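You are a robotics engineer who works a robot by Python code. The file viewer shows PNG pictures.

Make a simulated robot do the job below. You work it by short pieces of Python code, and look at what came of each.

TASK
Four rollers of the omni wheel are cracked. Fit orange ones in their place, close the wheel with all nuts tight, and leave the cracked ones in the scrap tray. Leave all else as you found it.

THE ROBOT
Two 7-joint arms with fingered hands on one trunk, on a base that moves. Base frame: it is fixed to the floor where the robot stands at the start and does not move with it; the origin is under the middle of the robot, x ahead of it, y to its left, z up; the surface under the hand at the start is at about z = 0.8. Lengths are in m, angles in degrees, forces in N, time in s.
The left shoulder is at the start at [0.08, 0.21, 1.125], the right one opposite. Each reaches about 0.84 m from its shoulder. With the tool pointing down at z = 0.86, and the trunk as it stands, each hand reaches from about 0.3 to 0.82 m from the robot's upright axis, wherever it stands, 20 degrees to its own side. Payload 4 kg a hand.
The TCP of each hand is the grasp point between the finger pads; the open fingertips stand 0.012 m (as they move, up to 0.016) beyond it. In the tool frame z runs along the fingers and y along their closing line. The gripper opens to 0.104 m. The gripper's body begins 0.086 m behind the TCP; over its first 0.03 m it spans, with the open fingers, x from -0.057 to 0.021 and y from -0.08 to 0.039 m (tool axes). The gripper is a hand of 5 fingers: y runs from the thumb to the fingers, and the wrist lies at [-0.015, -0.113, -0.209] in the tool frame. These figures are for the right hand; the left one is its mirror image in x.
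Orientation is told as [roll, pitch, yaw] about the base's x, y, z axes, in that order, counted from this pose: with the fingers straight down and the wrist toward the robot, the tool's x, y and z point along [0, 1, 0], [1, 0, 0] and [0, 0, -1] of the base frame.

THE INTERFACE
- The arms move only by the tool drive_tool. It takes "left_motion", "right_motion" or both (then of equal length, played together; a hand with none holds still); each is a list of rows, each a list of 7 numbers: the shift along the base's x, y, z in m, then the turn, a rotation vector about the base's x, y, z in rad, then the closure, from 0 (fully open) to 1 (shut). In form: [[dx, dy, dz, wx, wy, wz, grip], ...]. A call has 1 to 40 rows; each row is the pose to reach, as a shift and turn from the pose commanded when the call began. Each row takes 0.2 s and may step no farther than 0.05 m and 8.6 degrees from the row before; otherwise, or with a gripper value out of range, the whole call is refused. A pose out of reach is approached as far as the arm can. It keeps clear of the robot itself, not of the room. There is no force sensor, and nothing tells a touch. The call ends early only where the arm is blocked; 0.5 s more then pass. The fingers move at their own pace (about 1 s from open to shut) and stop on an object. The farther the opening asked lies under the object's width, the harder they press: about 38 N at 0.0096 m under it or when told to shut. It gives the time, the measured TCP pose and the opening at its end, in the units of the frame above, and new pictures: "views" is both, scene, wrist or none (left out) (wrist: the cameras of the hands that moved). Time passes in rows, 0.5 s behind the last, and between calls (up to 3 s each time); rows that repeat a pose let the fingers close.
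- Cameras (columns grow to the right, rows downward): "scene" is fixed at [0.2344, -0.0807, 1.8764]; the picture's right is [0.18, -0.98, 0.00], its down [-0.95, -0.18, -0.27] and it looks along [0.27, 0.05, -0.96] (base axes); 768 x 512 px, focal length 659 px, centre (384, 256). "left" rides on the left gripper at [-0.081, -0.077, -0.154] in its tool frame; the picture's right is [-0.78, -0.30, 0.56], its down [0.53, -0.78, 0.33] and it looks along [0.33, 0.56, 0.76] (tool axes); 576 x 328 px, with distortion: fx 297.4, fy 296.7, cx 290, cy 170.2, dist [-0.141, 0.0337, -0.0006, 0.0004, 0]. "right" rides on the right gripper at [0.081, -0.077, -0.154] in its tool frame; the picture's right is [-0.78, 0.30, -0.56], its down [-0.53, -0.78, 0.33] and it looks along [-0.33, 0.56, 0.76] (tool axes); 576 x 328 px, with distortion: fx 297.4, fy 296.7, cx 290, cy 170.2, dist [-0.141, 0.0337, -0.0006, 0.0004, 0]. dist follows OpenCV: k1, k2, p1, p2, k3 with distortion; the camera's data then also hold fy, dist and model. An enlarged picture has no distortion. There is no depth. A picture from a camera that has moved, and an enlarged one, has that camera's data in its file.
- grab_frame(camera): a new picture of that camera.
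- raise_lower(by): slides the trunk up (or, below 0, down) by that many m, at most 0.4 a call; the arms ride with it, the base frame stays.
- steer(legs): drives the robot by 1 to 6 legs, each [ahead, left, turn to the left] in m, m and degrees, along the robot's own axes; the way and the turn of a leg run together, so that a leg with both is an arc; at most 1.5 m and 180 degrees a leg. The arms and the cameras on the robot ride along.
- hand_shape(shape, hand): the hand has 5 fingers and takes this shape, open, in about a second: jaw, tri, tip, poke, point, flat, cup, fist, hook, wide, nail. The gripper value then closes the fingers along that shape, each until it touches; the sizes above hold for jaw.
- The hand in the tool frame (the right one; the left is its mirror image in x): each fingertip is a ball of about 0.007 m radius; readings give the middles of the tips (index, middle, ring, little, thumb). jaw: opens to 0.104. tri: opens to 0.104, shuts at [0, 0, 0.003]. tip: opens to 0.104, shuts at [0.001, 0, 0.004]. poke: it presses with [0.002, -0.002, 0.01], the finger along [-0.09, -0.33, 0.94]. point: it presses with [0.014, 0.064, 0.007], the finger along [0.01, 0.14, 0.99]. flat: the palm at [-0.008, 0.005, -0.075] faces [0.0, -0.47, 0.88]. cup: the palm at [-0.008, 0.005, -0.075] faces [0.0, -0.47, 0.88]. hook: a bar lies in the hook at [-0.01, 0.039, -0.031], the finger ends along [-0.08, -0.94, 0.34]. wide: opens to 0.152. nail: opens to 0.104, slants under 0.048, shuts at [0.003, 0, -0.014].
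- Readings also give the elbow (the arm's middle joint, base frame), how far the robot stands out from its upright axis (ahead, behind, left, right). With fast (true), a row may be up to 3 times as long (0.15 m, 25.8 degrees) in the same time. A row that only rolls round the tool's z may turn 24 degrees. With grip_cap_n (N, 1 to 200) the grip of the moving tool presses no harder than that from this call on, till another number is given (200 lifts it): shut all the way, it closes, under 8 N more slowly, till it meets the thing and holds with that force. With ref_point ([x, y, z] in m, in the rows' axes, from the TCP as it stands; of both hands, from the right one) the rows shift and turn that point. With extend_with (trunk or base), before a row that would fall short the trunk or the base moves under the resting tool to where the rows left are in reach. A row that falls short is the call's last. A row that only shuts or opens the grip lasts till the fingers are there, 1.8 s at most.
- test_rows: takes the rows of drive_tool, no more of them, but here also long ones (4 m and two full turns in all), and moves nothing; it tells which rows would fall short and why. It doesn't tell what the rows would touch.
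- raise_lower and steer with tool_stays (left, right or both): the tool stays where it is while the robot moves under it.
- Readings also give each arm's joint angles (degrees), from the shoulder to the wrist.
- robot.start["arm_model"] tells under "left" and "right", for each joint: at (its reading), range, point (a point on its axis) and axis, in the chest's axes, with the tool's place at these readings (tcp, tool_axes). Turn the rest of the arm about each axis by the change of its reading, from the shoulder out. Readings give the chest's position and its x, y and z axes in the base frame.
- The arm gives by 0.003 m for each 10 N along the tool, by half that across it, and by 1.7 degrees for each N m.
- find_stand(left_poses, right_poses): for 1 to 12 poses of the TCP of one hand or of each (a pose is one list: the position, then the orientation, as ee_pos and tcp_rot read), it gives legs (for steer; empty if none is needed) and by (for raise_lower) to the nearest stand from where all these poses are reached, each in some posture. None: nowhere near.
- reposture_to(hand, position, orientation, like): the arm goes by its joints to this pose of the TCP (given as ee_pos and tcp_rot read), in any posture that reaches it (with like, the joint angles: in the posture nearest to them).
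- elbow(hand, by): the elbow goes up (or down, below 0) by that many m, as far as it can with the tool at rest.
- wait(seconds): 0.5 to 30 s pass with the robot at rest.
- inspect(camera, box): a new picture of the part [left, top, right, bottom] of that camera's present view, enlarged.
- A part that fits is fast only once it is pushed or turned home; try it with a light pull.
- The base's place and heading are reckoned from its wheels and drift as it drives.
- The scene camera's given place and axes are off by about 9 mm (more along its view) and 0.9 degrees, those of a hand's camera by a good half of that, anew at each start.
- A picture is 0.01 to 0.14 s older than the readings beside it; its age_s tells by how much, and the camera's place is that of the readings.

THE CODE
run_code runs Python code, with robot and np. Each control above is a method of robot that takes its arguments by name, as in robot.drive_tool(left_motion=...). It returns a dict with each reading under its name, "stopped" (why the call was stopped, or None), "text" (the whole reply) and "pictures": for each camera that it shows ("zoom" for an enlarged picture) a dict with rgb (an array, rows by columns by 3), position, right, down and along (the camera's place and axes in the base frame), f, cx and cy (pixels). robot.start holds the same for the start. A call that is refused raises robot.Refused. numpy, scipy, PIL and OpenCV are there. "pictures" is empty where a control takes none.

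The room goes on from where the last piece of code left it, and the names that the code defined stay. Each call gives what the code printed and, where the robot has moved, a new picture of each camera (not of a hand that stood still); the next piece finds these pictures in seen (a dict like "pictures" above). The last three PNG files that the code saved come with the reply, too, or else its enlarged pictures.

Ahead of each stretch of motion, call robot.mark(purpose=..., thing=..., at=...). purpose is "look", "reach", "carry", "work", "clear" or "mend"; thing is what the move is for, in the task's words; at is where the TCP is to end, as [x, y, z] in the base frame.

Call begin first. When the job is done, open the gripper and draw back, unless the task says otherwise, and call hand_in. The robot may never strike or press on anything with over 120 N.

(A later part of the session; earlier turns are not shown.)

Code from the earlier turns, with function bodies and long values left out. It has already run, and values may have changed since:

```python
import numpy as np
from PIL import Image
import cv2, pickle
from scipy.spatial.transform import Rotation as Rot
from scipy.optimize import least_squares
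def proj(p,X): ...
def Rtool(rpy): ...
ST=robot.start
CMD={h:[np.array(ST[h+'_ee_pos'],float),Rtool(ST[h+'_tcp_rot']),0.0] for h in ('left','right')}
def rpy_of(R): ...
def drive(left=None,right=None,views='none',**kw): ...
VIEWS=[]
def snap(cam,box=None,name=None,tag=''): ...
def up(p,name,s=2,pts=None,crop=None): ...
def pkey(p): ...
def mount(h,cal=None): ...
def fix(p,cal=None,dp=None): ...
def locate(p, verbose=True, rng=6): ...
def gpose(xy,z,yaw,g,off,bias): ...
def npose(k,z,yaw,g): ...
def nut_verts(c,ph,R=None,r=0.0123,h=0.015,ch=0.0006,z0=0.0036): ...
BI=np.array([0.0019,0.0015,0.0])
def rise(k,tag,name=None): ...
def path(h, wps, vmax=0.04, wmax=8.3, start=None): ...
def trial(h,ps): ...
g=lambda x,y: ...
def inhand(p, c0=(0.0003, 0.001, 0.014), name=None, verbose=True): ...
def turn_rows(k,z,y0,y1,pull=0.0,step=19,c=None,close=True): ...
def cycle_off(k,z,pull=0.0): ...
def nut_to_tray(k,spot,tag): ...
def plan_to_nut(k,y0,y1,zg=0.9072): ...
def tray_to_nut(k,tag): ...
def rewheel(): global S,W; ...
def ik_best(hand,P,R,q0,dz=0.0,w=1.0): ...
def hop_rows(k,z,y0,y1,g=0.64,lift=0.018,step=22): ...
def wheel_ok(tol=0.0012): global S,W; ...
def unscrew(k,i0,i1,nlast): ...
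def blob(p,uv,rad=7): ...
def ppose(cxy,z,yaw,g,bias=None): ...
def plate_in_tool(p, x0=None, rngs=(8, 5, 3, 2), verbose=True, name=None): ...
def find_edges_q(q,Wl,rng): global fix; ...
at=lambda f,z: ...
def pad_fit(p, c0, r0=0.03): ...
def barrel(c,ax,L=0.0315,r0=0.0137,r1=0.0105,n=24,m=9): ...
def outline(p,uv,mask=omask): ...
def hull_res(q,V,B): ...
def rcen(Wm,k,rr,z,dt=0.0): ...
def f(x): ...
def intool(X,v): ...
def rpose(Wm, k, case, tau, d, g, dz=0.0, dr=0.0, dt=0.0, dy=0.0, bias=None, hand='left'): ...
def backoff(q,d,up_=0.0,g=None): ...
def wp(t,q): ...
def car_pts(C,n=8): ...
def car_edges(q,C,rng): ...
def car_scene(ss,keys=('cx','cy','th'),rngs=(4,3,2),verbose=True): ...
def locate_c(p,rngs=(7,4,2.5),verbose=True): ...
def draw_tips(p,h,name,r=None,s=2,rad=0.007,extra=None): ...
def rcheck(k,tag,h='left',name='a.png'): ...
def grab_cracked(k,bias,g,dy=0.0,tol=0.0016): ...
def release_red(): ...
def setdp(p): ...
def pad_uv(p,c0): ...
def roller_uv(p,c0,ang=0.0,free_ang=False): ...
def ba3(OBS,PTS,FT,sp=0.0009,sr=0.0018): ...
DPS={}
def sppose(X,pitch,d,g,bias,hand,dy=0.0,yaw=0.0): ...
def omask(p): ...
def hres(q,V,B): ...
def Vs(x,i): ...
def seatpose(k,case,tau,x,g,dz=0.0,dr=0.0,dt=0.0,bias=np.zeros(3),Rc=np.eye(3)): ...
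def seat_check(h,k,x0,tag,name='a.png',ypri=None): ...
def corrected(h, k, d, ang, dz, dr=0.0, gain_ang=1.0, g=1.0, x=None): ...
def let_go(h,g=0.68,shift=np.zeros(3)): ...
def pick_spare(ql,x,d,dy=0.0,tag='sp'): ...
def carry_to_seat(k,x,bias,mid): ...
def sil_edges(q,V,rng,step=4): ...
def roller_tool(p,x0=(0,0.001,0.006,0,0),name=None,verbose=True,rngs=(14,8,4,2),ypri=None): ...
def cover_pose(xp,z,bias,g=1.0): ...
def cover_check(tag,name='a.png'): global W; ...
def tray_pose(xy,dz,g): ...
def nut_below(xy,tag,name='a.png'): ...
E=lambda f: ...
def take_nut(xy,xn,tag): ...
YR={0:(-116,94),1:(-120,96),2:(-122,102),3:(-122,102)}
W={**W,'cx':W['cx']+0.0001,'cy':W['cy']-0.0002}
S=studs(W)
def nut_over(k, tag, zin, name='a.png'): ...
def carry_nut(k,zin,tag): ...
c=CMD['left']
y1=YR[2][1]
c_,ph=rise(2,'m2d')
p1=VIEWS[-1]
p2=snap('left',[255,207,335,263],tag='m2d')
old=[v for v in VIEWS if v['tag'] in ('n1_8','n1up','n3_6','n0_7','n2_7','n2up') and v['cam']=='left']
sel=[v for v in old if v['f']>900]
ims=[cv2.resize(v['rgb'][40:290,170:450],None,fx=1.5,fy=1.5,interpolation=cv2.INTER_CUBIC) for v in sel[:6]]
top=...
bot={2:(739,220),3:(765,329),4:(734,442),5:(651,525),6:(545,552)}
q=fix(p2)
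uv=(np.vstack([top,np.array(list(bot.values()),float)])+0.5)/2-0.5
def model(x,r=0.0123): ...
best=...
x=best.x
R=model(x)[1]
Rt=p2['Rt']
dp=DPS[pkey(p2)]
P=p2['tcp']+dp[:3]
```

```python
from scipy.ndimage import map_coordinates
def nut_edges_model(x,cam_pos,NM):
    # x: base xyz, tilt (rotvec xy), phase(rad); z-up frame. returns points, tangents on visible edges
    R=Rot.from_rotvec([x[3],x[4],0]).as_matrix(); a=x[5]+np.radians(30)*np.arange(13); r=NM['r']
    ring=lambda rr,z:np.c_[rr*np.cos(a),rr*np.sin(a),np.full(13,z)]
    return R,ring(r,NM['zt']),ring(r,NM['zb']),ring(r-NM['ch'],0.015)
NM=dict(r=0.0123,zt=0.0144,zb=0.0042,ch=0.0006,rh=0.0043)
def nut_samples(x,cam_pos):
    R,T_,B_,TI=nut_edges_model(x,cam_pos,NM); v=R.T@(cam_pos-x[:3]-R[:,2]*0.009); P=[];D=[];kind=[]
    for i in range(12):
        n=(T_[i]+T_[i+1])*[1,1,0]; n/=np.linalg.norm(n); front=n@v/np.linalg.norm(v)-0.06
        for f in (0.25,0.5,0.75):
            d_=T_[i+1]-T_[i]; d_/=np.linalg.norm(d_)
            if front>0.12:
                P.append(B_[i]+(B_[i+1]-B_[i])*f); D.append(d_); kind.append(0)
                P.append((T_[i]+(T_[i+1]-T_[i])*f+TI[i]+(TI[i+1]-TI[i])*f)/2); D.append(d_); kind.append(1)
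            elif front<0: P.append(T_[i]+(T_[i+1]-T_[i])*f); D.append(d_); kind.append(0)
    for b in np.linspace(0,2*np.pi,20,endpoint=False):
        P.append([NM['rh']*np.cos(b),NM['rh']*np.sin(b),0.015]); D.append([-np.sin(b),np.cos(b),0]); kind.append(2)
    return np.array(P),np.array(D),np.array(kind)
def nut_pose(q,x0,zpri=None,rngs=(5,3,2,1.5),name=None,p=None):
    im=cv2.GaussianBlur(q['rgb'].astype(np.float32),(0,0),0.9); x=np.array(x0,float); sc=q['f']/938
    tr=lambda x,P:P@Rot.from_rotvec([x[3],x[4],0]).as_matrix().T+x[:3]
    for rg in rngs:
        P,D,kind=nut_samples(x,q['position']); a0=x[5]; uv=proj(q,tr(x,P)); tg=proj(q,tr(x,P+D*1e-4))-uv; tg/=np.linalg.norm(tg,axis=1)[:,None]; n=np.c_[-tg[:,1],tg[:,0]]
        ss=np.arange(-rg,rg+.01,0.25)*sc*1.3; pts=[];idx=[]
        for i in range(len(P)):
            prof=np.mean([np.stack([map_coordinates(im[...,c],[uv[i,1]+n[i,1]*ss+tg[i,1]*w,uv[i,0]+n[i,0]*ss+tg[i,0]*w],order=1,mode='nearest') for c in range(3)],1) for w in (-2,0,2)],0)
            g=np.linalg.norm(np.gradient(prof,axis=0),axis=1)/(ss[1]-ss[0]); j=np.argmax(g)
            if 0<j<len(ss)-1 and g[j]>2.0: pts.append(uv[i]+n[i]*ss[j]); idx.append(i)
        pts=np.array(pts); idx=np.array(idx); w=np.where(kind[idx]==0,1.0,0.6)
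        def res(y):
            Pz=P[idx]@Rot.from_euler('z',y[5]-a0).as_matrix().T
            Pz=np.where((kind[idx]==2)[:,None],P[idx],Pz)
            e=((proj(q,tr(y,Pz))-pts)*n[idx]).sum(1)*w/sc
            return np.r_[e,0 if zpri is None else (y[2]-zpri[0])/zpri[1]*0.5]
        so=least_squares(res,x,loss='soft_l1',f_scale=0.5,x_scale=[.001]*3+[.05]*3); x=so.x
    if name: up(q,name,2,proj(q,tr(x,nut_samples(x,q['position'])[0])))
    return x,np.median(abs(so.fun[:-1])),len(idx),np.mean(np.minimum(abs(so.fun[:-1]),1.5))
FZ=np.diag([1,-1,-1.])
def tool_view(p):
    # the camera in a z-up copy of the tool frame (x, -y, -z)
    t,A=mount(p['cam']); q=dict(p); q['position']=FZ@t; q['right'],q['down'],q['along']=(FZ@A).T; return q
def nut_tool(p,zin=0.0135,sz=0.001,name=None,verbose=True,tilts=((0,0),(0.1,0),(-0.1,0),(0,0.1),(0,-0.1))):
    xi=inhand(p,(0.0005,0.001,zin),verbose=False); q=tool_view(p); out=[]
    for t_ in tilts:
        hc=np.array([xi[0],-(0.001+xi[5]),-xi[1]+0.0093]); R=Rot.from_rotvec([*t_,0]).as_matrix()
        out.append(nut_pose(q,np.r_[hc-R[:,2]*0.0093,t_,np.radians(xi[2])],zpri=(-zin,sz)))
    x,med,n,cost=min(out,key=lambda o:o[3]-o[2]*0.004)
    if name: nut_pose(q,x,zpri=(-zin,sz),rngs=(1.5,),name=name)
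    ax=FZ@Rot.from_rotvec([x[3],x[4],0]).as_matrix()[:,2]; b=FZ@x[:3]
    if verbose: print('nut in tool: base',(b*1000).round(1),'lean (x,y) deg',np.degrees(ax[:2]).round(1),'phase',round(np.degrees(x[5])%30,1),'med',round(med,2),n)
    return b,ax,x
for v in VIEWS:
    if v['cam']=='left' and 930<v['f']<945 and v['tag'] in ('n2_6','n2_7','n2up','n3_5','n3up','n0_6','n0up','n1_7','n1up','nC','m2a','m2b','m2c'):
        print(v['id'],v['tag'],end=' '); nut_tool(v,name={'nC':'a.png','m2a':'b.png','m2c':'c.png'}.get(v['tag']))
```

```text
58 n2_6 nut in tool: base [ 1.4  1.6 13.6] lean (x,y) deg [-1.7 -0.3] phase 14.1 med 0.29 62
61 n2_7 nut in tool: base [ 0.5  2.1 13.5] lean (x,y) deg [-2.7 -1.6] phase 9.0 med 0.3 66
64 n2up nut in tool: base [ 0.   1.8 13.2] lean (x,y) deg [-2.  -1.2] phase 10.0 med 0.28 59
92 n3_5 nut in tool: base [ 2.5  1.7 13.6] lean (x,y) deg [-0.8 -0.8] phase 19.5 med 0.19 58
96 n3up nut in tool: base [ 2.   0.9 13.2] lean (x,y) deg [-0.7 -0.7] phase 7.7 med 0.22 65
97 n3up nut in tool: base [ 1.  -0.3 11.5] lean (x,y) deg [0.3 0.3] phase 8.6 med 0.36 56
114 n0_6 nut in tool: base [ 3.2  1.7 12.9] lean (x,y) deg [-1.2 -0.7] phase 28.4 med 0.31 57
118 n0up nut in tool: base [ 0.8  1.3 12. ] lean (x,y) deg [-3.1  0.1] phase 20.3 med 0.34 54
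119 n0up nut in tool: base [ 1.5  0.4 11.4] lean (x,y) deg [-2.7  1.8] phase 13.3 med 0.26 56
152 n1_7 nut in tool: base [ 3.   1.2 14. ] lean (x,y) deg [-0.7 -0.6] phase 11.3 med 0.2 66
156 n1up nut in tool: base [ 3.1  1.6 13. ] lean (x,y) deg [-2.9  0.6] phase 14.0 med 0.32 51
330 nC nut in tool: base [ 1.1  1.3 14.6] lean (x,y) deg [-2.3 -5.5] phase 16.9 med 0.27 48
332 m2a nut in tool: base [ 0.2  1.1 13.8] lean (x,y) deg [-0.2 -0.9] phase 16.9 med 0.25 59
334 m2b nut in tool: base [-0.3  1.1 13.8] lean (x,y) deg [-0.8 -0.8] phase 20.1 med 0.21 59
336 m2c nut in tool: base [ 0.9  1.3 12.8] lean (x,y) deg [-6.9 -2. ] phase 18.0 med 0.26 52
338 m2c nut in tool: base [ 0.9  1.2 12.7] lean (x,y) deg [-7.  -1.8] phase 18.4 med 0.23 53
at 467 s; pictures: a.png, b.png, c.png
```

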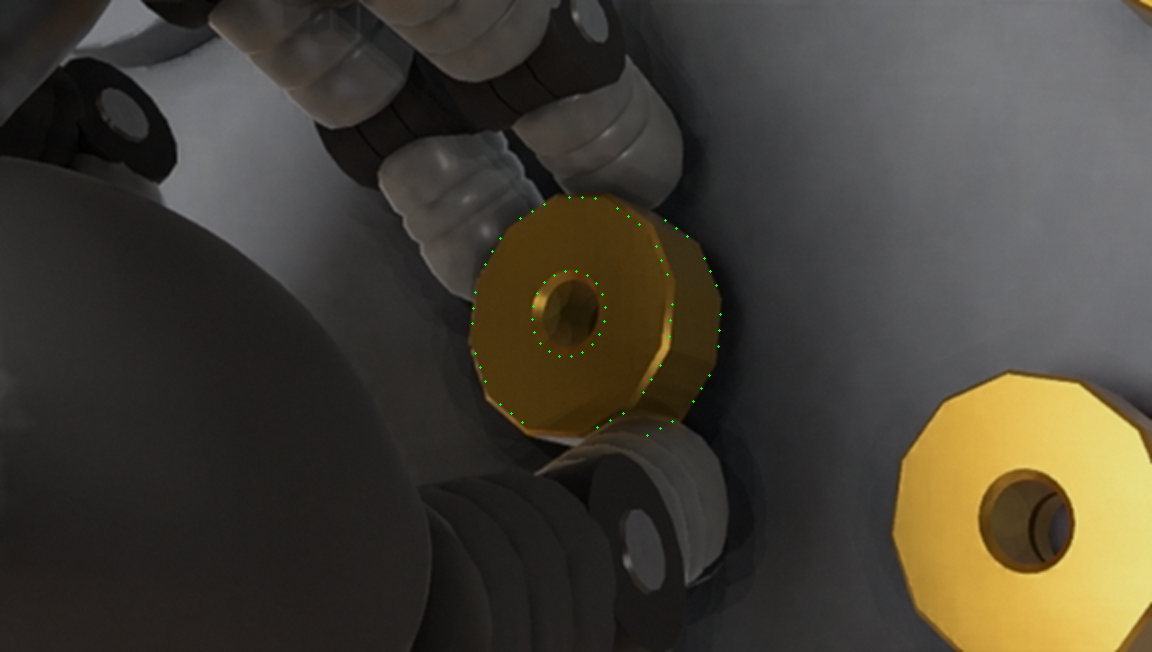

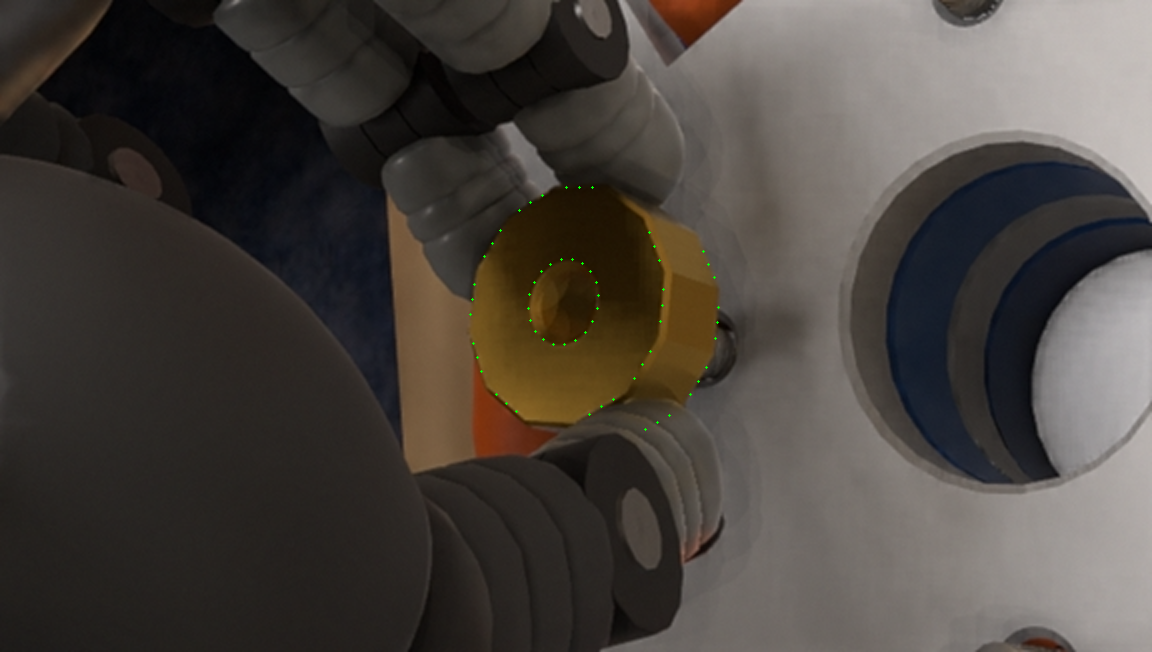

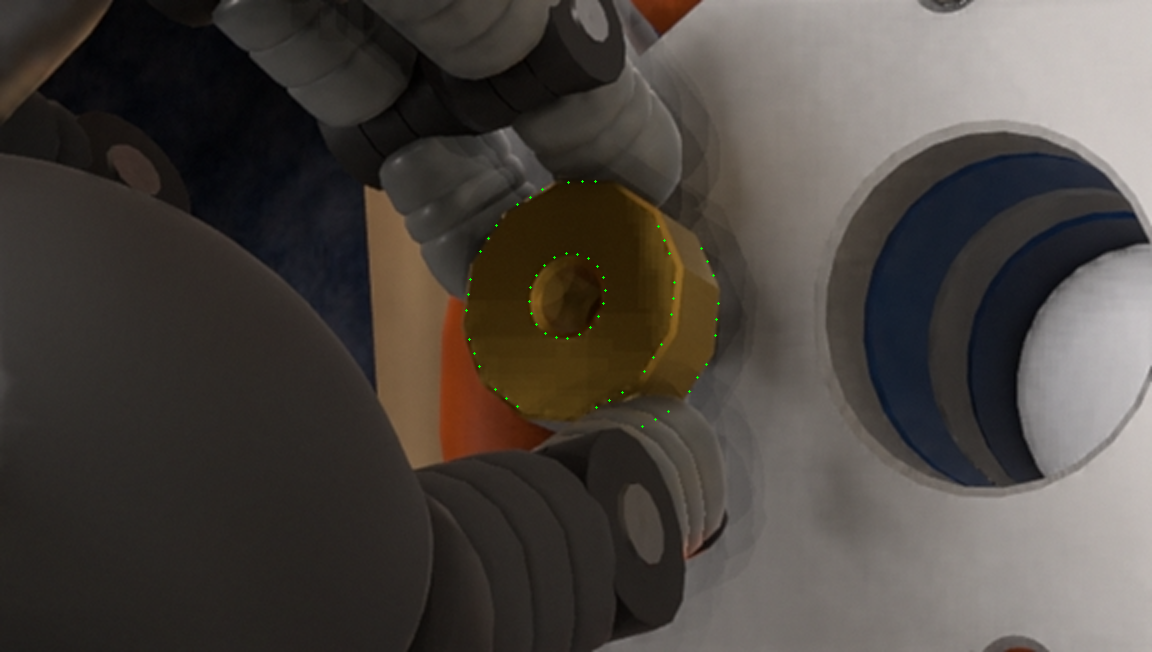

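```python
for v in VIEWS:
    if v['cam']=='left' and 930<v['f']<945 and v['tag'][:2] in ('n0','n3','n1','m2') :
        try:
            b,ax,x=nut_tool(v,sz=0.004,verbose=False,tilts=((0,0),)); dp=DPS.get(pkey(v),np.zeros(6))
            print(v['id'],v['tag'],'yaw',round(rpy_of(v['Rt'])[2]),'tcp z',round(v['tcp'][2]+dp[2],4),'base',(b*1000).round(1),'lean',np.degrees(ax[:2]).round(1),'rise',round((v['tcp'][2]+dp[2]-b[2]-W['z'])*1000,1))
        except Exception as e: print(v['id'],v['tag'],'fail')
sel=[v for v in VIEWS if v['cam']=='left' and 930<v['f']<945 and v['tag'][:2]=='n0'][:10]
ims=[cv2.resize(v['rgb'][40:290,170:420],None,fx=1.2,fy=1.2,interpolation=cv2.INTER_CUBIC) for v in sel]
while len(ims)<10: ims.append(ims[0]*0)
Image.fromarray(np.vstack([np.hstack(ims[:5]),np.hstack(ims[5:])])).save('a.png'); print([v['tag'] for v in sel])
```

```text
77 n3a yaw -135 tcp z 0.9091 base [ 0.1  2.8 13.6] lean [ 0.1 -1.1] rise -1.8
81 n3b yaw -90 tcp z 0.9087 base [-0.4  1.2 13.2] lean [-0.8 -0.5] rise -1.9
83 n3_1 yaw 122 tcp z 0.909 base [-1.4  2.2 13.6] lean [-1.   0.2] rise -1.9
85 n3_2 yaw 122 tcp z 0.9114 base [ 1.7  3.1 14.2] lean [-1.1 -1. ] rise -0.1
87 n3_3 yaw 122 tcp z 0.9111 base [-1.3  1.8 12.9] lean [-0.1 -0.6] rise 0.8
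90 n3_4 yaw 122 tcp z 0.9113 base [ 2.2  1.1 13. ] lean [-0.2 -1.2] rise 1.0
92 n3_5 yaw 122 tcp z 0.9121 base [ 2.5  1.7 13.6] lean [-0.8 -0.8] rise 1.2
94 n3_6 yaw 122 tcp z 0.9154 base [ 1.8  1.  12.9] lean [-2.1 -0.4] rise 5.2
96 n3up yaw 122 tcp z 0.9316 base [ 1.9  0.8 13.1] lean [-0.8 -0.8] rise 21.2
97 n3up yaw -100 tcp z 0.8193 base [ 0.9 -0.5 11.3] lean [0.2 0.7] rise -89.3
101 n0a yaw -112 tcp z 0.9091 base [ 1.5  3.5 13.8] lean [-0.  -0.6] rise -2.1
104 n0_1 yaw 112 tcp z 0.9085 base [ 1.7  0.2 11.5] lean [-0.4  0.2] rise -0.3
106 n0_2 yaw 112 tcp z 0.909 base [ 1.9  1.9 12.7] lean [-1.1  0. ] rise -1.1
108 n0_3 yaw 112 tcp z 0.9088 base [ 2.3  1.3 11.4] lean [-1.2  0.8] rise 0.0
110 n0_4 yaw 112 tcp z 0.9088 base [ 2.   1.6 11.8] lean [-0.5  0.6] rise -0.4
112 n0_5 yaw 112 tcp z 0.9106 base [ 2.5  1.2 12.8] lean [-0.7 -0.2] rise 0.5
114 n0_6 yaw 112 tcp z 0.9114 base [ 2.9  1.4 12.4] lean [-1.1 -0.2] rise 1.7
116 n0_7 yaw 112 tcp z 0.9151 base [ 2.   1.1 11. ] lean [-6.6  1.8] rise 6.7
118 n0up yaw 112 tcp z 0.9307 base [ 0.7  1.2 11.8] lean [-3.   0.1] rise 21.6
119 n0up yaw -100 tcp z 0.8199 base [ 2.7  1.4 12.8] lean [-6.1 -0.2] rise -90.2
122 n1a yaw -135 tcp z 0.9082 base [ 1.3  1.7 13.3] lean [ 0.3 -0.5] rise -2.4
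125 n1_1 yaw 122 tcp z 0.9087 base [-2.1  2.5 13. ] lean [ 0.  -0.8] rise -1.6
127 n1_2 yaw 122 tcp z 0.9088 base [ 2.  16.3 25.6] lean [ 2.1 -2.8] rise -14.2
132 n1b yaw -108 tcp z 0.9084 base [ 2.1  1.  13.5] lean [-0.1 -0.6] rise -2.5
134 n1_1 yaw 104 tcp z 0.9099 base [ 1.8  2.2 13.3] lean [-0.4 -0.8] rise -0.7
137 n1_2 yaw 104 tcp z 0.9097 base [ 3.7  2.3 13.9] lean [-0.2 -1.7] rise -1.6
140 n1_3 yaw 104 tcp z 0.9091 base [ 3.2  1.9 13.1] lean [-0.5 -0.9] rise -1.4
143 n1_4 yaw 104 tcp z 0.9103 base [ 2.4  2.2 12.7] lean [-0.3 -0.8] rise 0.3
146 n1_5 yaw 104 tcp z 0.9121 base [ 3.1  2.  13. ] lean [-0.7 -0.7] rise 1.7
149 n1_6 yaw 104 tcp z 0.9111 base [ 1.8  1.4 12.8] lean [-0.5 -0.8] rise 0.9
152 n1_7 yaw 104 tcp z 0.9129 base [ 2.9  1.1 13.9] lean [-0.6 -0.6] rise 1.7
155 n1_8 yaw 40 tcp z 0.9162 base [ 3.   1.9 13.2] lean [-2.2  0. ] rise 5.7
156 n1up yaw 40 tcp z 0.9325 base [ 3.   1.6 12.9] lean [-2.8  0.5] rise 22.3
157 n1dn yaw -45 tcp z 0.8197 base [ 3.3  2.1 13.9] lean [-2.4 -3.5] rise -91.5
332 m2a yaw 102 tcp z 0.9272 base [ 0.2  0.9 13.6] lean [-0.2 -0.5] rise 16.3
334 m2b yaw 102 tcp z 0.9214 base [-0.2  1.1 13.8] lean [-0.9 -0.6] rise 10.2
336 m2c yaw 102 tcp z 0.919 base [ 0.8  1.1 12.6] lean [-7.1 -1.8] rise 9.1
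338 m2c yaw 102 tcp z 0.919 base [ 0.8  1.2 12.7] lean [-6.9 -2. ] rise 9.0
340 m2d yaw 102 tcp z 0.9135 base [-0.  -0.3 10.7] lean [-1.1 -1. ] rise 5.4
['n0a', 'n0_1', 'n0_2', 'n0_3', 'n0_4', 'n0_5', 'n0_6', 'n0_7', 'n0up', 'n0up']
at 467 s; pictures: a.png
```

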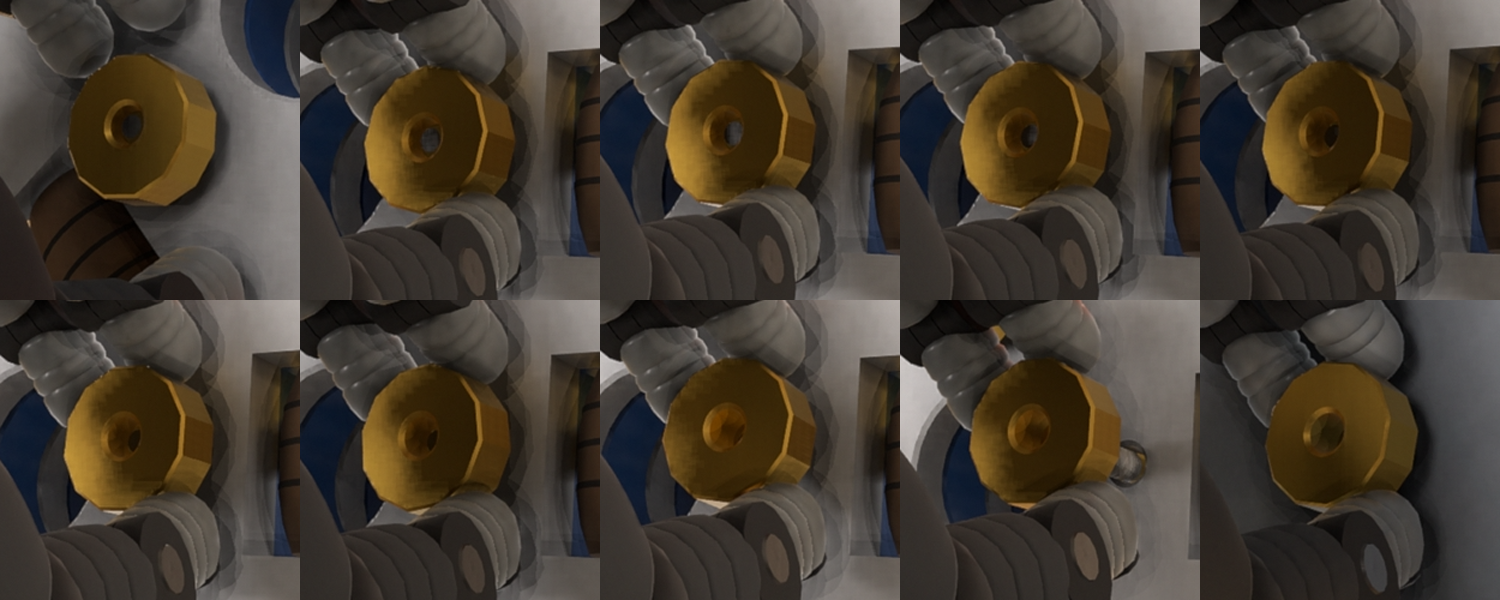

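```python
NM.update(r=0.0122,rh=0.00427)
p1=VIEWS[340]; x0=np.r_[best.x[:5],best.x[5]]
xs=[]
for pp in (p1,p2):
    xw,med,n,cost=nut_pose(fix(pp),x0,zpri=(W['z']+0.009,0.002),rngs=(4,2,1.5),name='a.png'); Rn=Rot.from_rotvec([xw[3],xw[4],0]).as_matrix(); xs.append(xw)
    print('base - stud foot',((xw[:3]-[S[2,0],S[2,1],W['z']])*1000).round(1),'axis',Rn[:,2].round(3),'tilt',np.degrees(np.arccos(Rn[2,2])).round(1),med.round(2),n,'stud tip in nut',(Rn.T@(S[2]-xw[:3])*1000).round(1))
xw=np.mean(xs,0); Rn=Rot.from_rotvec([xw[3],xw[4],0]).as_matrix()
c=CMD['left']; err=p2['tcp']+DPS[pkey(p2)][:3]-c[0]; print(err)
for yaw in (102,80,60):
    Rg=Rn@Rtool((0,0,yaw)); qg=[xw[:3]-Rg@np.array([0.0008,0.001,0.0125])+BI-[0,0,0.0005],Rg,0.64]; print(qg[0],rpy_of(Rg))
    print(ik_best('left',qg[0],qg[1],np.array(ST['left_joint angles']),dz=ST['chest position'][2]-1.1244))
    trial('left',path('left',[wp(1,qg)],wmax=6))
print(ST['left_joint angles'])
```

```text
base - stud foot [ 0.5 -0.8  7.8] axis [ 0.294 -0.123  0.948] tilt 18.6 0.37 58 stud tip in nut [-1.9  1.4  4.5]
base - stud foot [ 0.4 -1.   8. ] axis [ 0.315 -0.116  0.942] tilt 19.6 0.39 56 stud tip in nut [-1.9  1.5  4.3]
[-0.00144857 -0.00176144  0.0002738 ]
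[0.51983497 0.17395138 0.91619478] [ 16.10422257 -10.36625226 100.52956977]
(array([  -4.29023999,  105.60251044, -139.7725634 ,   45.38257999,
        114.67206729, -114.31981472,  128.84410467]), array([102.70976001,  18.39748956,   7.2274366 ,  43.38257999,
        49.32793271,   0.68018528,  43.15589533]), np.float64(0.0011068923421809066))
5 every row is in reach
[0.51947083 0.17363474 0.91627207] [18.72747386 -3.70520152 79.38880972]
(array([   2.86145869,  110.10942106, -130.26521793,   60.79173379,
        104.36993732, -105.37464105,  117.74694281]), array([104.13854131,  13.89057894,  16.73478207,  58.79173379,
        59.63006268,   9.62535895,  54.25305719]), np.float64(0.00025088845808747784))
6 every row is in reach
[0.51906686 0.17348562 0.91638333] [18.87850851  2.80037089 60.46565992]
(array([  12.65612815,  109.52101174, -116.87598676,   72.62017703,
         91.87821016, -100.54817786,  106.21272383]), array([94.34387185, 14.47898826, 30.12401324, 70.62017703, 72.12178984,
       14.45182214, 65.78727617]), np.float64(0.0001686077290086744))
9 every row is in reach
[13.8, 106.2, -112.5, 71.0, 96.5, -108.4, 152.1]
at 467 s; pictures: scene, a.png
```

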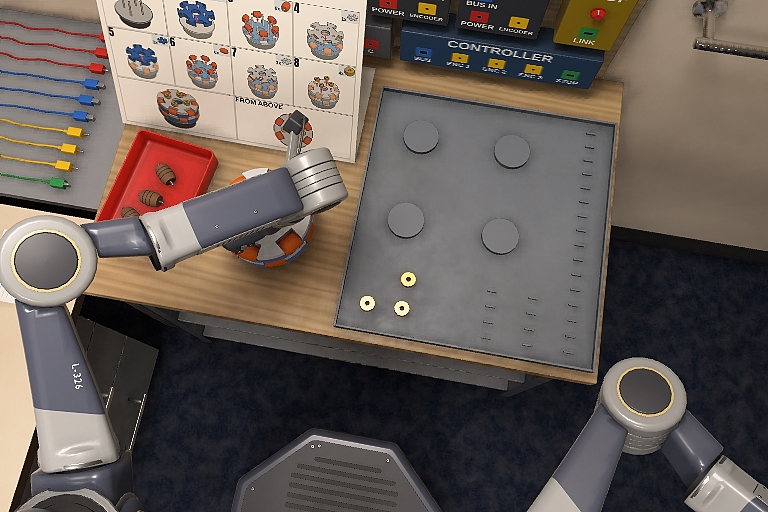

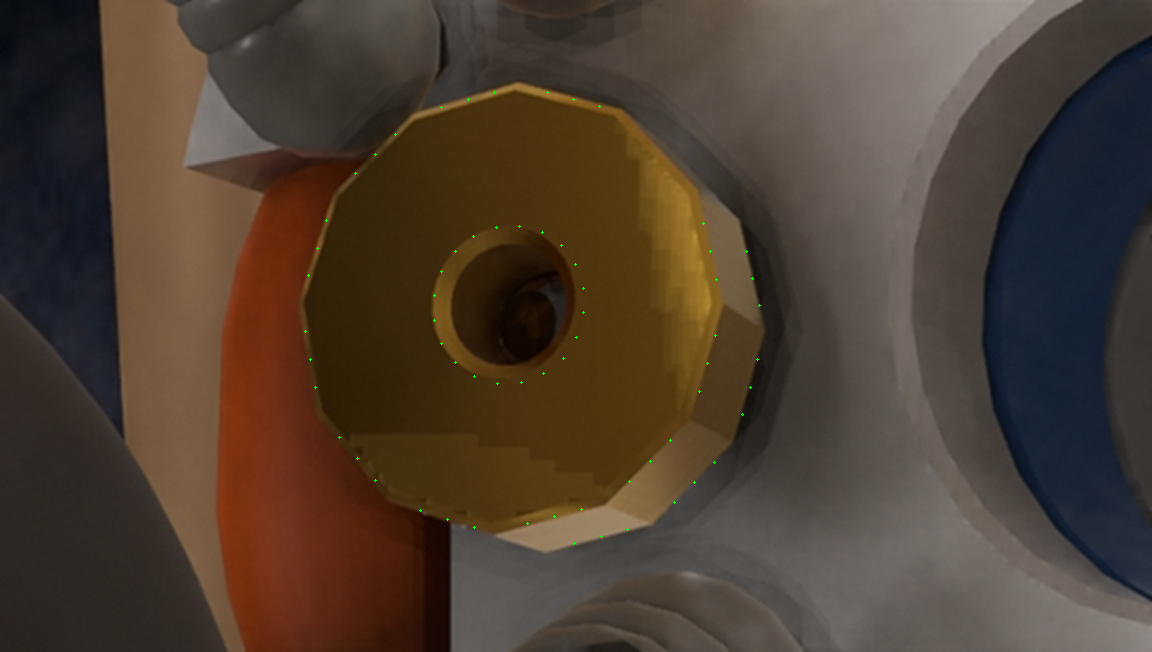

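```python
p=snap('left',[320,160,440,310],tag='m2d'); q=fix(p)
circ=lambda c,r,n=12:np.array([c+[r*np.cos(a),r*np.sin(a),0] for a in np.linspace(0,2*np.pi,n,endpoint=False)])
pts=np.vstack([np.vstack([circ(S[k],0.002),circ(S[k]*[1,1,0]+[0,0,W['z']],0.0045)]) for k in (0,1,3)])
ims=[]
for k in (0,1,3):
    p=snap('left',[int(v) for v in np.r_[proj(fix(snap('left')),S[k:k+1]-[0,0,0.005])[0]-[24,14],proj(fix(VIEWS[-1]),S[k:k+1]-[0,0,0.005])[0]+[24,14]]],tag='m2d')
    up(p,'t.png',1,proj(fix(p),np.vstack([circ(S[k],0.002,16),circ(S[k]*[1,1,0]+[0,0,W['z']],0.0045,24)]))); ims.append(np.array(Image.open('t.png')))
Image.fromarray(np.vstack(ims)).resize((864,1467)).save('a.png')
import os; os.remove('t.png')
```

```text
at 467 s; pictures: a.png
```

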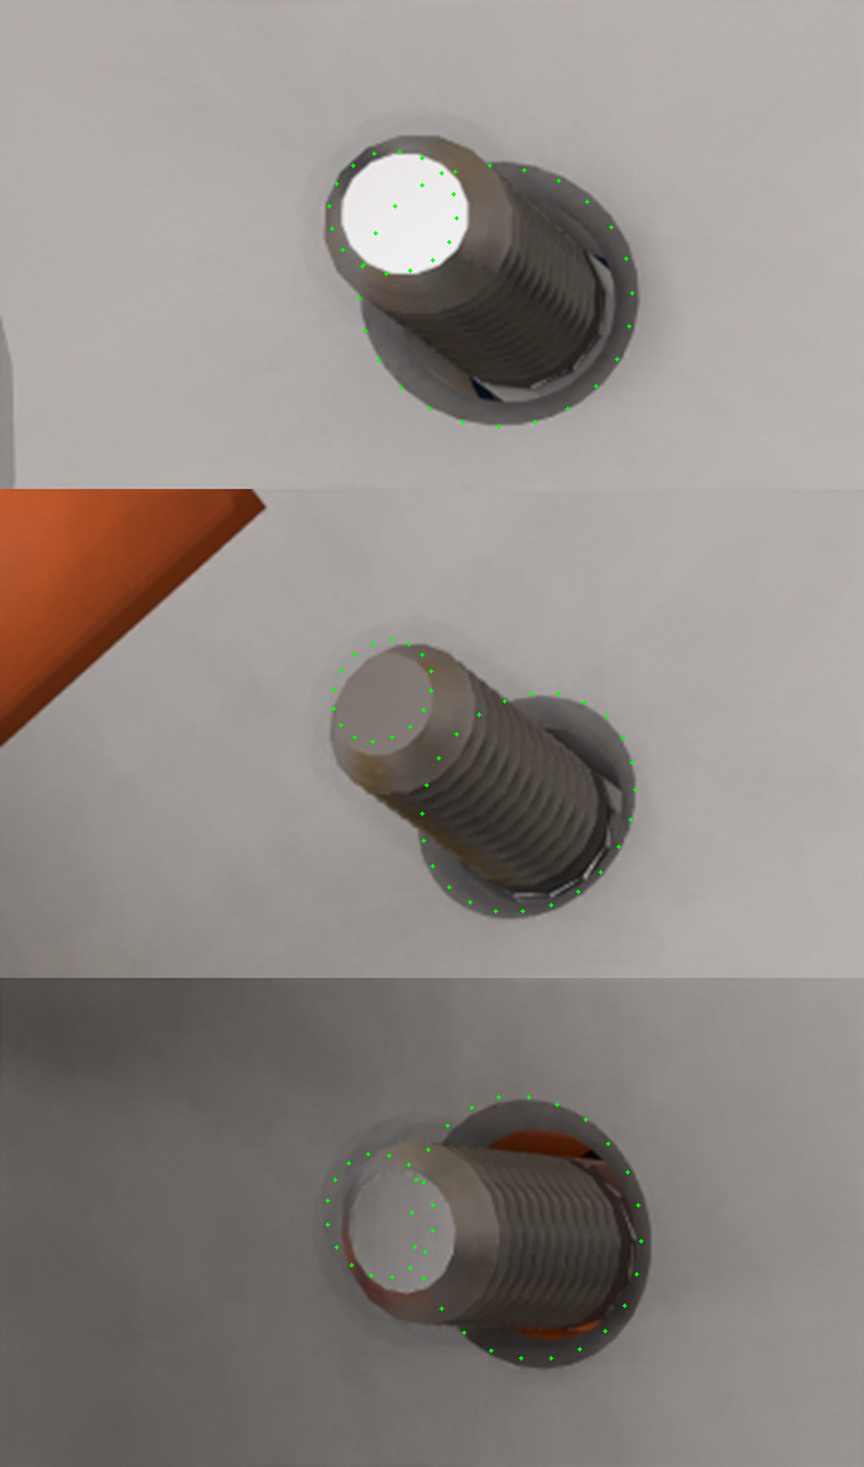

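```python
nb=np.array([S[2,0],S[2,1]-0.0006,W['z']+0.0071]); Rg=Rn@Rtool((0,0,80)); bias=np.array([0.0016,0.0017,-0.0003])
qg=[nb-Rg@np.array([0.0008,0.001,0.0124])+bias,Rg,0.64]
c=CMD['left']; sl=Rot.from_matrix([c[1],Rg]); from scipy.spatial.transform import Slerp
hc0=c[0]+c[1]@[0,0,0.0035]; hc1=qg[0]+Rg@[0,0,0.0035]; ps=[]
for f in (0.0,0.12,0.36,0.62,0.88,1.0):
    R_=Slerp([0,1],sl)(f).as_matrix(); ps.append([hc0+(hc1-hc0)*min(1,f*2+0.4)-R_@[0,0,0.0035],R_,0.62 if f<0.8 else 0.64])
if trial('left',ps):
    robot.mark(purpose='mend',thing='nut cocked on its stud',at=[float(v) for v in qg[0]])
    r=drive(left=ps); print(r['left_joint angles'])
    p=snap('left',[215,150,445,328],tag='m2e'); dp=locate(p)
    p1=snap('left',[235,185,345,285],tag='m2e'); b,ax,x=nut_tool(p1,0.0124,0.0015,name='a.png')
```

```text
6 every row is in reach
left t 469.2 pos [0.5185, 0.1726, 0.9173] rot [19.0, -3.9, 79.4] w 0.0377 err [-0.2 -1.6  1.8] [0.2 0.2 0. ] stop None
[7.1, 104.2, -116.1, 61.6, 92.4, -113.2, 119.6]
locate n 63 rms 0.06 dp [-0.7 -0.6 -0.4 -0.2  0.2 -1.5] cam [-0.5 -0.2 -0.3 -0.3 -1.3 -0.6] true tcp [0.5178 0.172  0.9169] true-cmd [-0.9 -2.1  1.3]
nut in tool: base [ 1.6  1.1 15.2] lean (x,y) deg [2.1 2.4] phase 29.7 med 0.37 62
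at 469 s; pictures: scene, left, a.png
```

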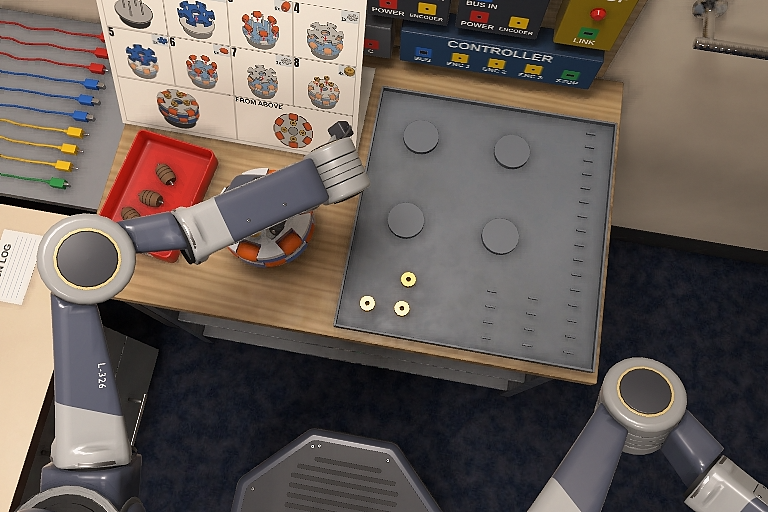

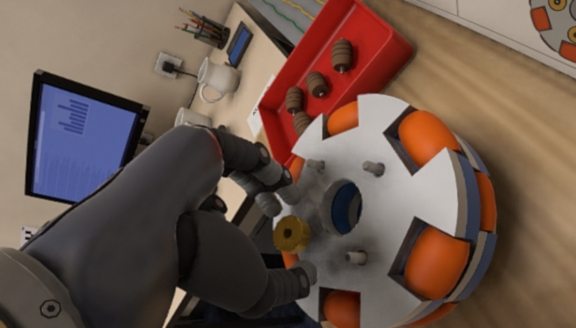

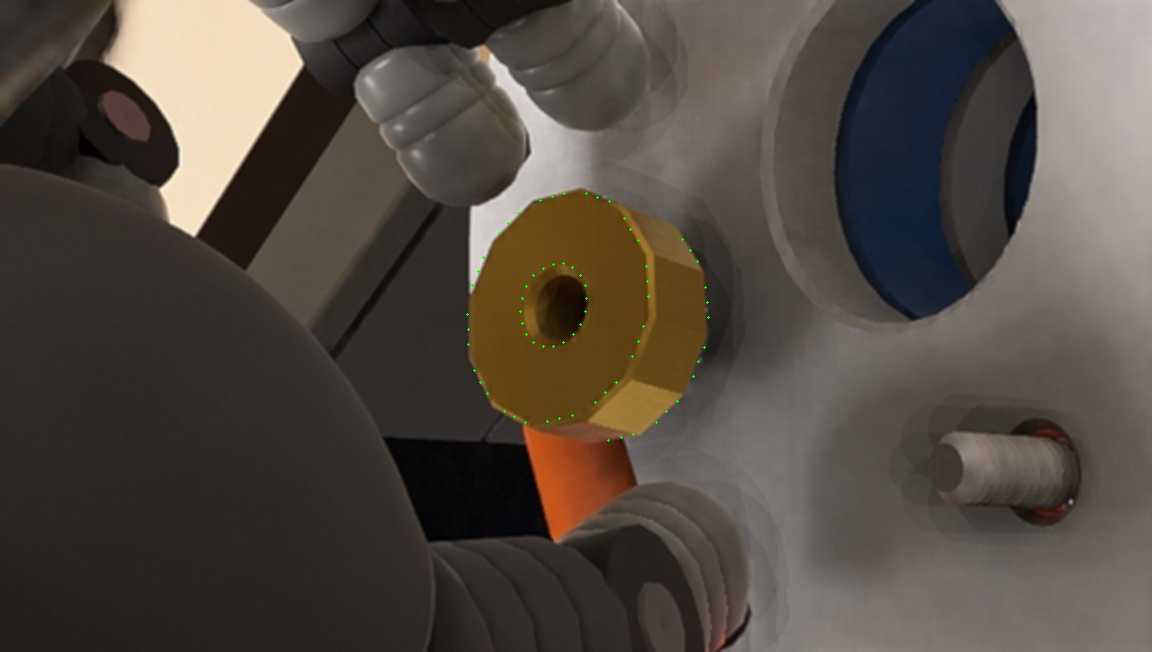

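```python
dp=DPS[pkey(p1)]; R=Rot.from_rotvec(dp[3:]).as_matrix()@p1['Rt']; P=p1['tcp']+dp[:3]
bw=P+R@b; aw=R@ax; print('view2 base',((bw-[S[2,0],S[2,1],W['z']])*1000).round(1),aw.round(3))
rays=[(fix(p1)['position'],bw+aw*0.011),(fix(p2)['position'],xw[:3]+Rn[:,2]*0.011)]
A=np.zeros((3,3)); bb=np.zeros(3)
for o_,t_ in rays:
    d_=(t_-o_)/np.linalg.norm(t_-o_); M=np.eye(3)-np.outer(d_,d_); A+=M; bb+=M@o_
X=np.linalg.solve(A,bb); am_=(aw+Rn[:,2])/2; base=X-am_*0.011
print('triangulated base',((base-[S[2,0],S[2,1],W['z']])*1000).round(1),[round(np.linalg.norm(np.cross(X-o_,(t_-o_)/np.linalg.norm(t_-o_)))*1000,2) for o_,t_ in rays])
print('in tool',(R.T@(base-P)*1000).round(1))
```

```text
view2 base [-0.9 -0.4  5.8] [ 0.281 -0.077  0.957]
triangulated base [-0.4 -0.7  6.4] [np.float64(0.07), np.float64(0.07)]
in tool [ 1.3  1.  14.5]
at 469 s; pictures: none, as the robot has not moved
```

```python
c=CMD['left']; P1=c[0]+c[1]@[0.0002,0,0.0014]
r=drive(left=[[P1,c[1],0.66],[P1,c[1],1.0]],grip_cap_n=10)
p=snap('left',[215,150,445,328],tag='m2f'); dp=locate(p)
p1=snap('left',[235,185,345,285],tag='m2f'); b,ax,x=nut_tool(p1,0.013,0.001,name='a.png')
def upright_rows(k,b,ax,yaw,zbase,bias,n=5):
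    c=CMD['left']; R0=Rtool((0,0,yaw)); a0=R0@ax; R1=Rot.align_vectors([[0,0,1]],[a0])[0].as_matrix()@R0
    piv=b+ax*0.003; A0=c[0]+c[1]@piv; A1=np.array([S[k,0],S[k,1],zbase+0.003])+bias; ps=[]
    w=np.ones(n); w[0]=w[-1]=0.6
    for f in np.cumsum(w)/w.sum():
        R_=Slerp([0,1],Rot.from_matrix([c[1],R1]))(min(f,1)).as_matrix(); ps.append([A0+(A1-A0)*f-R_@piv,R_,1.0])
    return ps
if np.abs(np.degrees(ax[:2])).max()<6 and abs(b[2]-0.013)<0.002:
    ps=upright_rows(2,b,ax*[0.6,0.6,1],80,W['z']+0.0068,np.array([0.0017,0.0014,-0.0005])); print(rpy_of(ps[-1][1]))
    r=drive(left=ps)
    p=snap('left',[215,150,445,328],tag='m2g'); dp=locate(p)
    p1=snap('left',[235,185,345,285],tag='m2g'); b,ax,x=nut_tool(p1,b[2],0.001,name='b.png')
    R=Rot.from_rotvec(dp[3:]).as_matrix()@p1['Rt']; P=p1['tcp']+dp[:3]; print('base',((P+R@b-[S[2,0],S[2,1],W['z']])*1000).round(1),'lean',np.degrees((R@ax)[:2]).round(1))
```

```text
left t 471.3 pos [0.5172, 0.1723, 0.9151] rot [18.8, -4.0, 79.5] w 0.0212 err [-0.9 -2.   0.8] [0.3 0.  0.1] stop None
locate n 61 rms 0.07 dp [-0.2  0.2 -0.5 -1.3  1.  -0.9] cam [-0.   0.2  0.1 -1.1  1.4  0.9] true tcp [0.517  0.1725 0.9146] true-cmd [-1.1 -1.9  0.4]
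nut in tool: base [ 2.   1.6 13.8] lean (x,y) deg [ 4.9 -2.6] phase 19.3 med 0.33 56
[ 2.9246032   1.564705   80.03994552]
left t 472.8 pos [0.5156, 0.1737, 0.917] rot [2.8, 1.4, 80.1] w 0.0191 err [-1.3 -1.6 -0.4] [ 0.1 -0.2  0.1] stop None
locate n 74 rms 0.1 dp [-0.1 -0.6  0.1 -0.5 -0.4  1.6] cam [-0.4 -1.5  0.2 -0.4 -0.2  1.9] true tcp [0.5155 0.1731 0.9171] true-cmd [-1.4 -2.2 -0.2]
nut in tool: base [ 2.8  2.1 14.8] lean (x,y) deg [ 1.9 -3.3] phase 16.2 med 0.25 63
base [-0.4 -0.2  5.1] lean [ 0.5 -2. ]
at 473 s; pictures: scene, left, a.png, b.png
```

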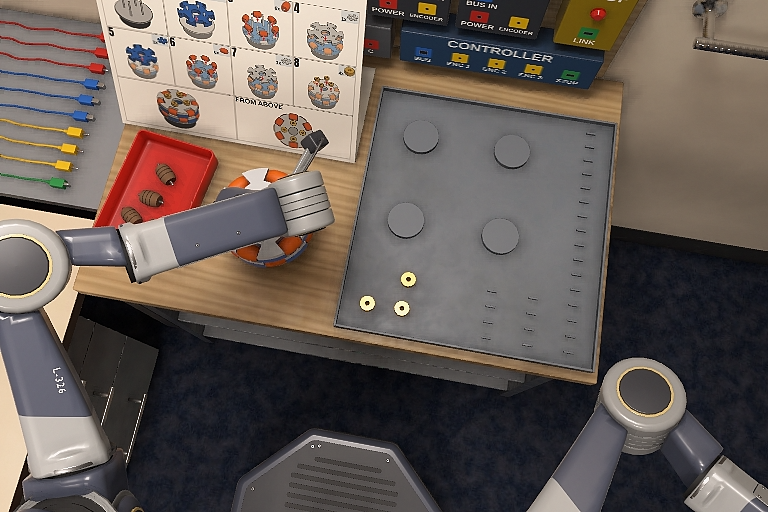

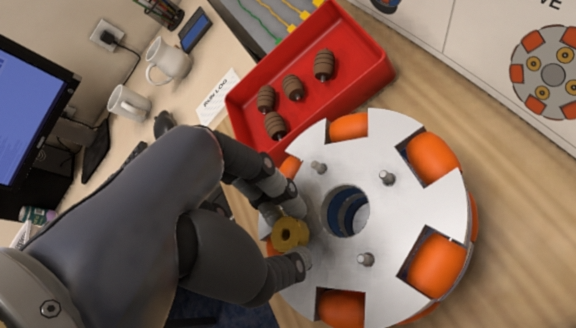

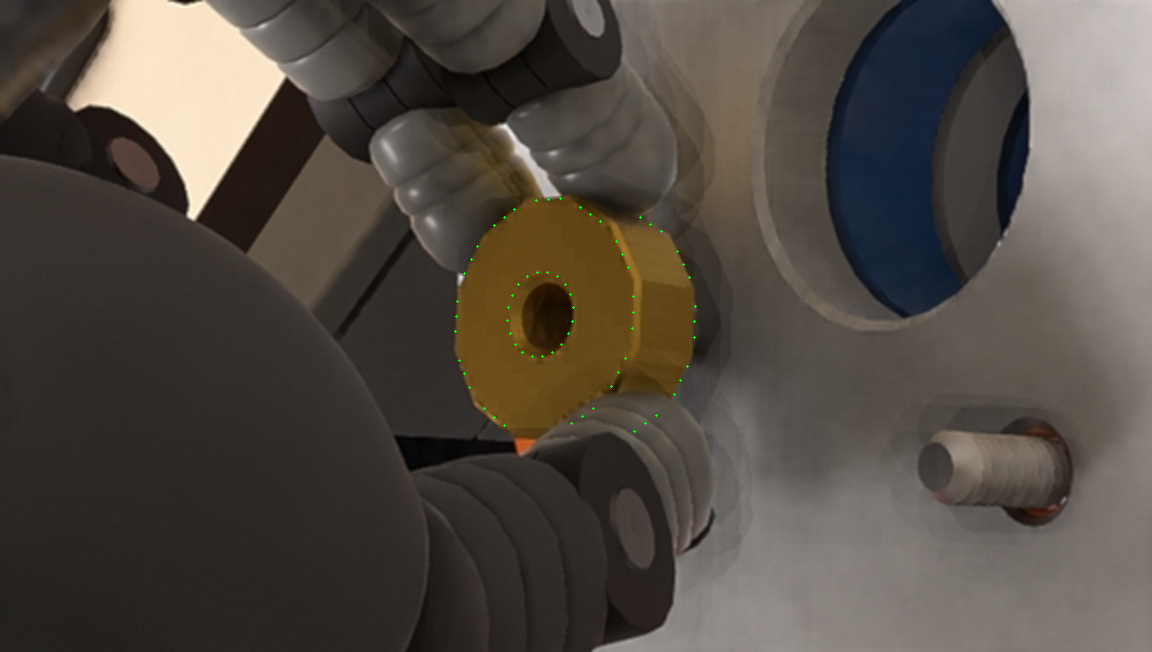

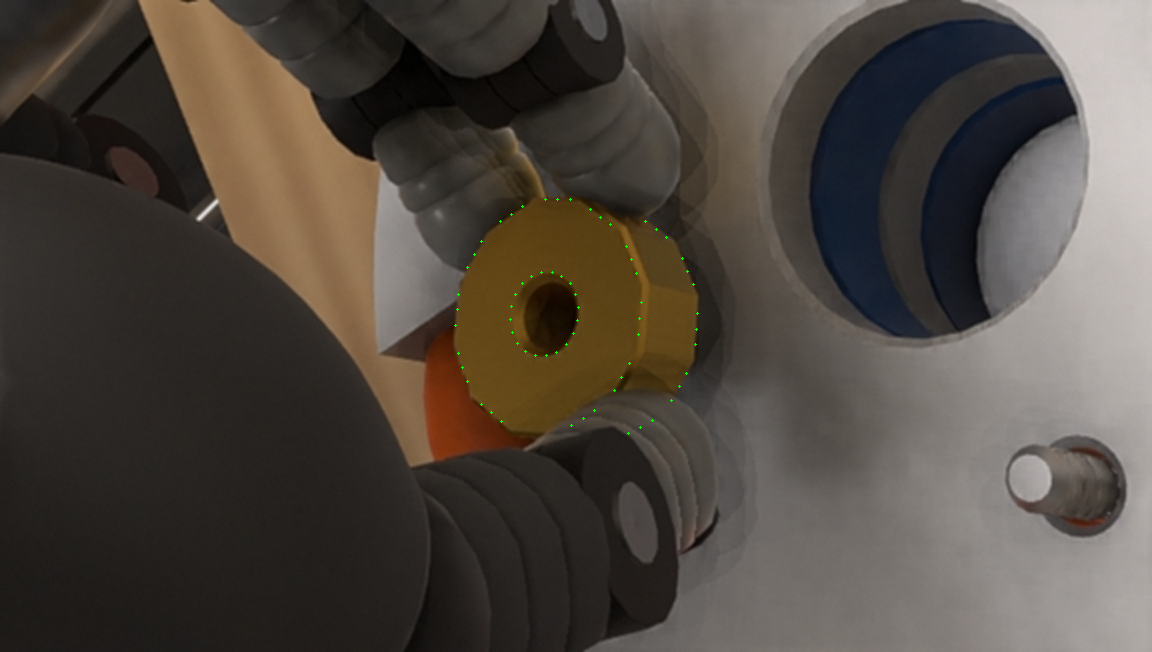

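```python
def nut_state(k,tag,zin=0.0135,sz=0.001,name='a.png'):
    p=snap('left',[215,150,445,328],tag=tag); dp=locate(p,False)
    p1=snap('left',[235,185,345,285],tag=tag); b,ax,x=nut_tool(p1,zin,sz,name=name,verbose=False,tilts=((0,0),(0.1,0),(0,-0.1)))
    R=Rot.from_rotvec(dp[3:]).as_matrix()@p1['Rt']; P=p1['tcp']+dp[:3]; B=P+R@b-[S[k,0],S[k,1],W['z']]
    cam=fix(p1)['position']-[S[k,0],S[k,1],W['z']]; d_=B-cam; s_=-(cam[:2]@d_[:2])/(d_[:2]@d_[:2]); zr=(cam+d_*s_)[2]
    print('in tool',(b*1000).round(1),'| base',(B*1000).round(1),'on-axis rise',round(zr*1000,2),'lean',np.degrees((R@ax)[:2]).round(1),'phase',round(np.degrees(x[5])%30,1),'| true-cmd',((P-CMD['left'][0])*1000).round(1))
    return dict(b=b,ax=ax,B=B,rise=zr,lean=np.degrees((R@ax)[:2]),phase=np.degrees(x[5])%30,err=P-CMD['left'][0],P=P,R=R)
c=CMD['left']; off=(0.002,0.0011); bias=np.array([0.0016,0.0017,0]); z0=c[0][2]; ps=[]; n=9
for i in range(1,n+1):
    f=i/n; y=80-8*i; q=gpose(S[2],z0-0.0022*min(1,f*1.3),y,1.0,off,bias); t_=max(0,1-f*2)
    R_=Rot.from_euler('z',y-80,degrees=True).as_matrix()@Slerp([0,1],Rot.from_matrix([Rtool((0,0,80)),c[1]]))(t_).as_matrix()
    ps.append([q[0]+(q[1]-R_)@[0,0,0.012],R_,1.0])
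robot.mark(purpose='work',thing='nut, screwed onto its stud',at=[float(v) for v in ps[-1][0]])
r=drive(left=ps); ns=nut_state(2,'m2h',0.0138)
```

```text
left t 475.1 pos [0.5128, 0.1718, 0.9155] rot [0.2, -0.2, 7.7] w 0.019 err [-0.7 -3.4  0.3] [ 0.2 -0.2 -0.3] stop None
in tool [ 3.4  1.5 14.9] | base [0.6 0.1 2.8] on-axis rise 3.37 lean [-0.8 -0.5] phase 23.0 | true-cmd [-1.2 -3.1 -0.1]
at 475 s; pictures: scene, left, a.png
```

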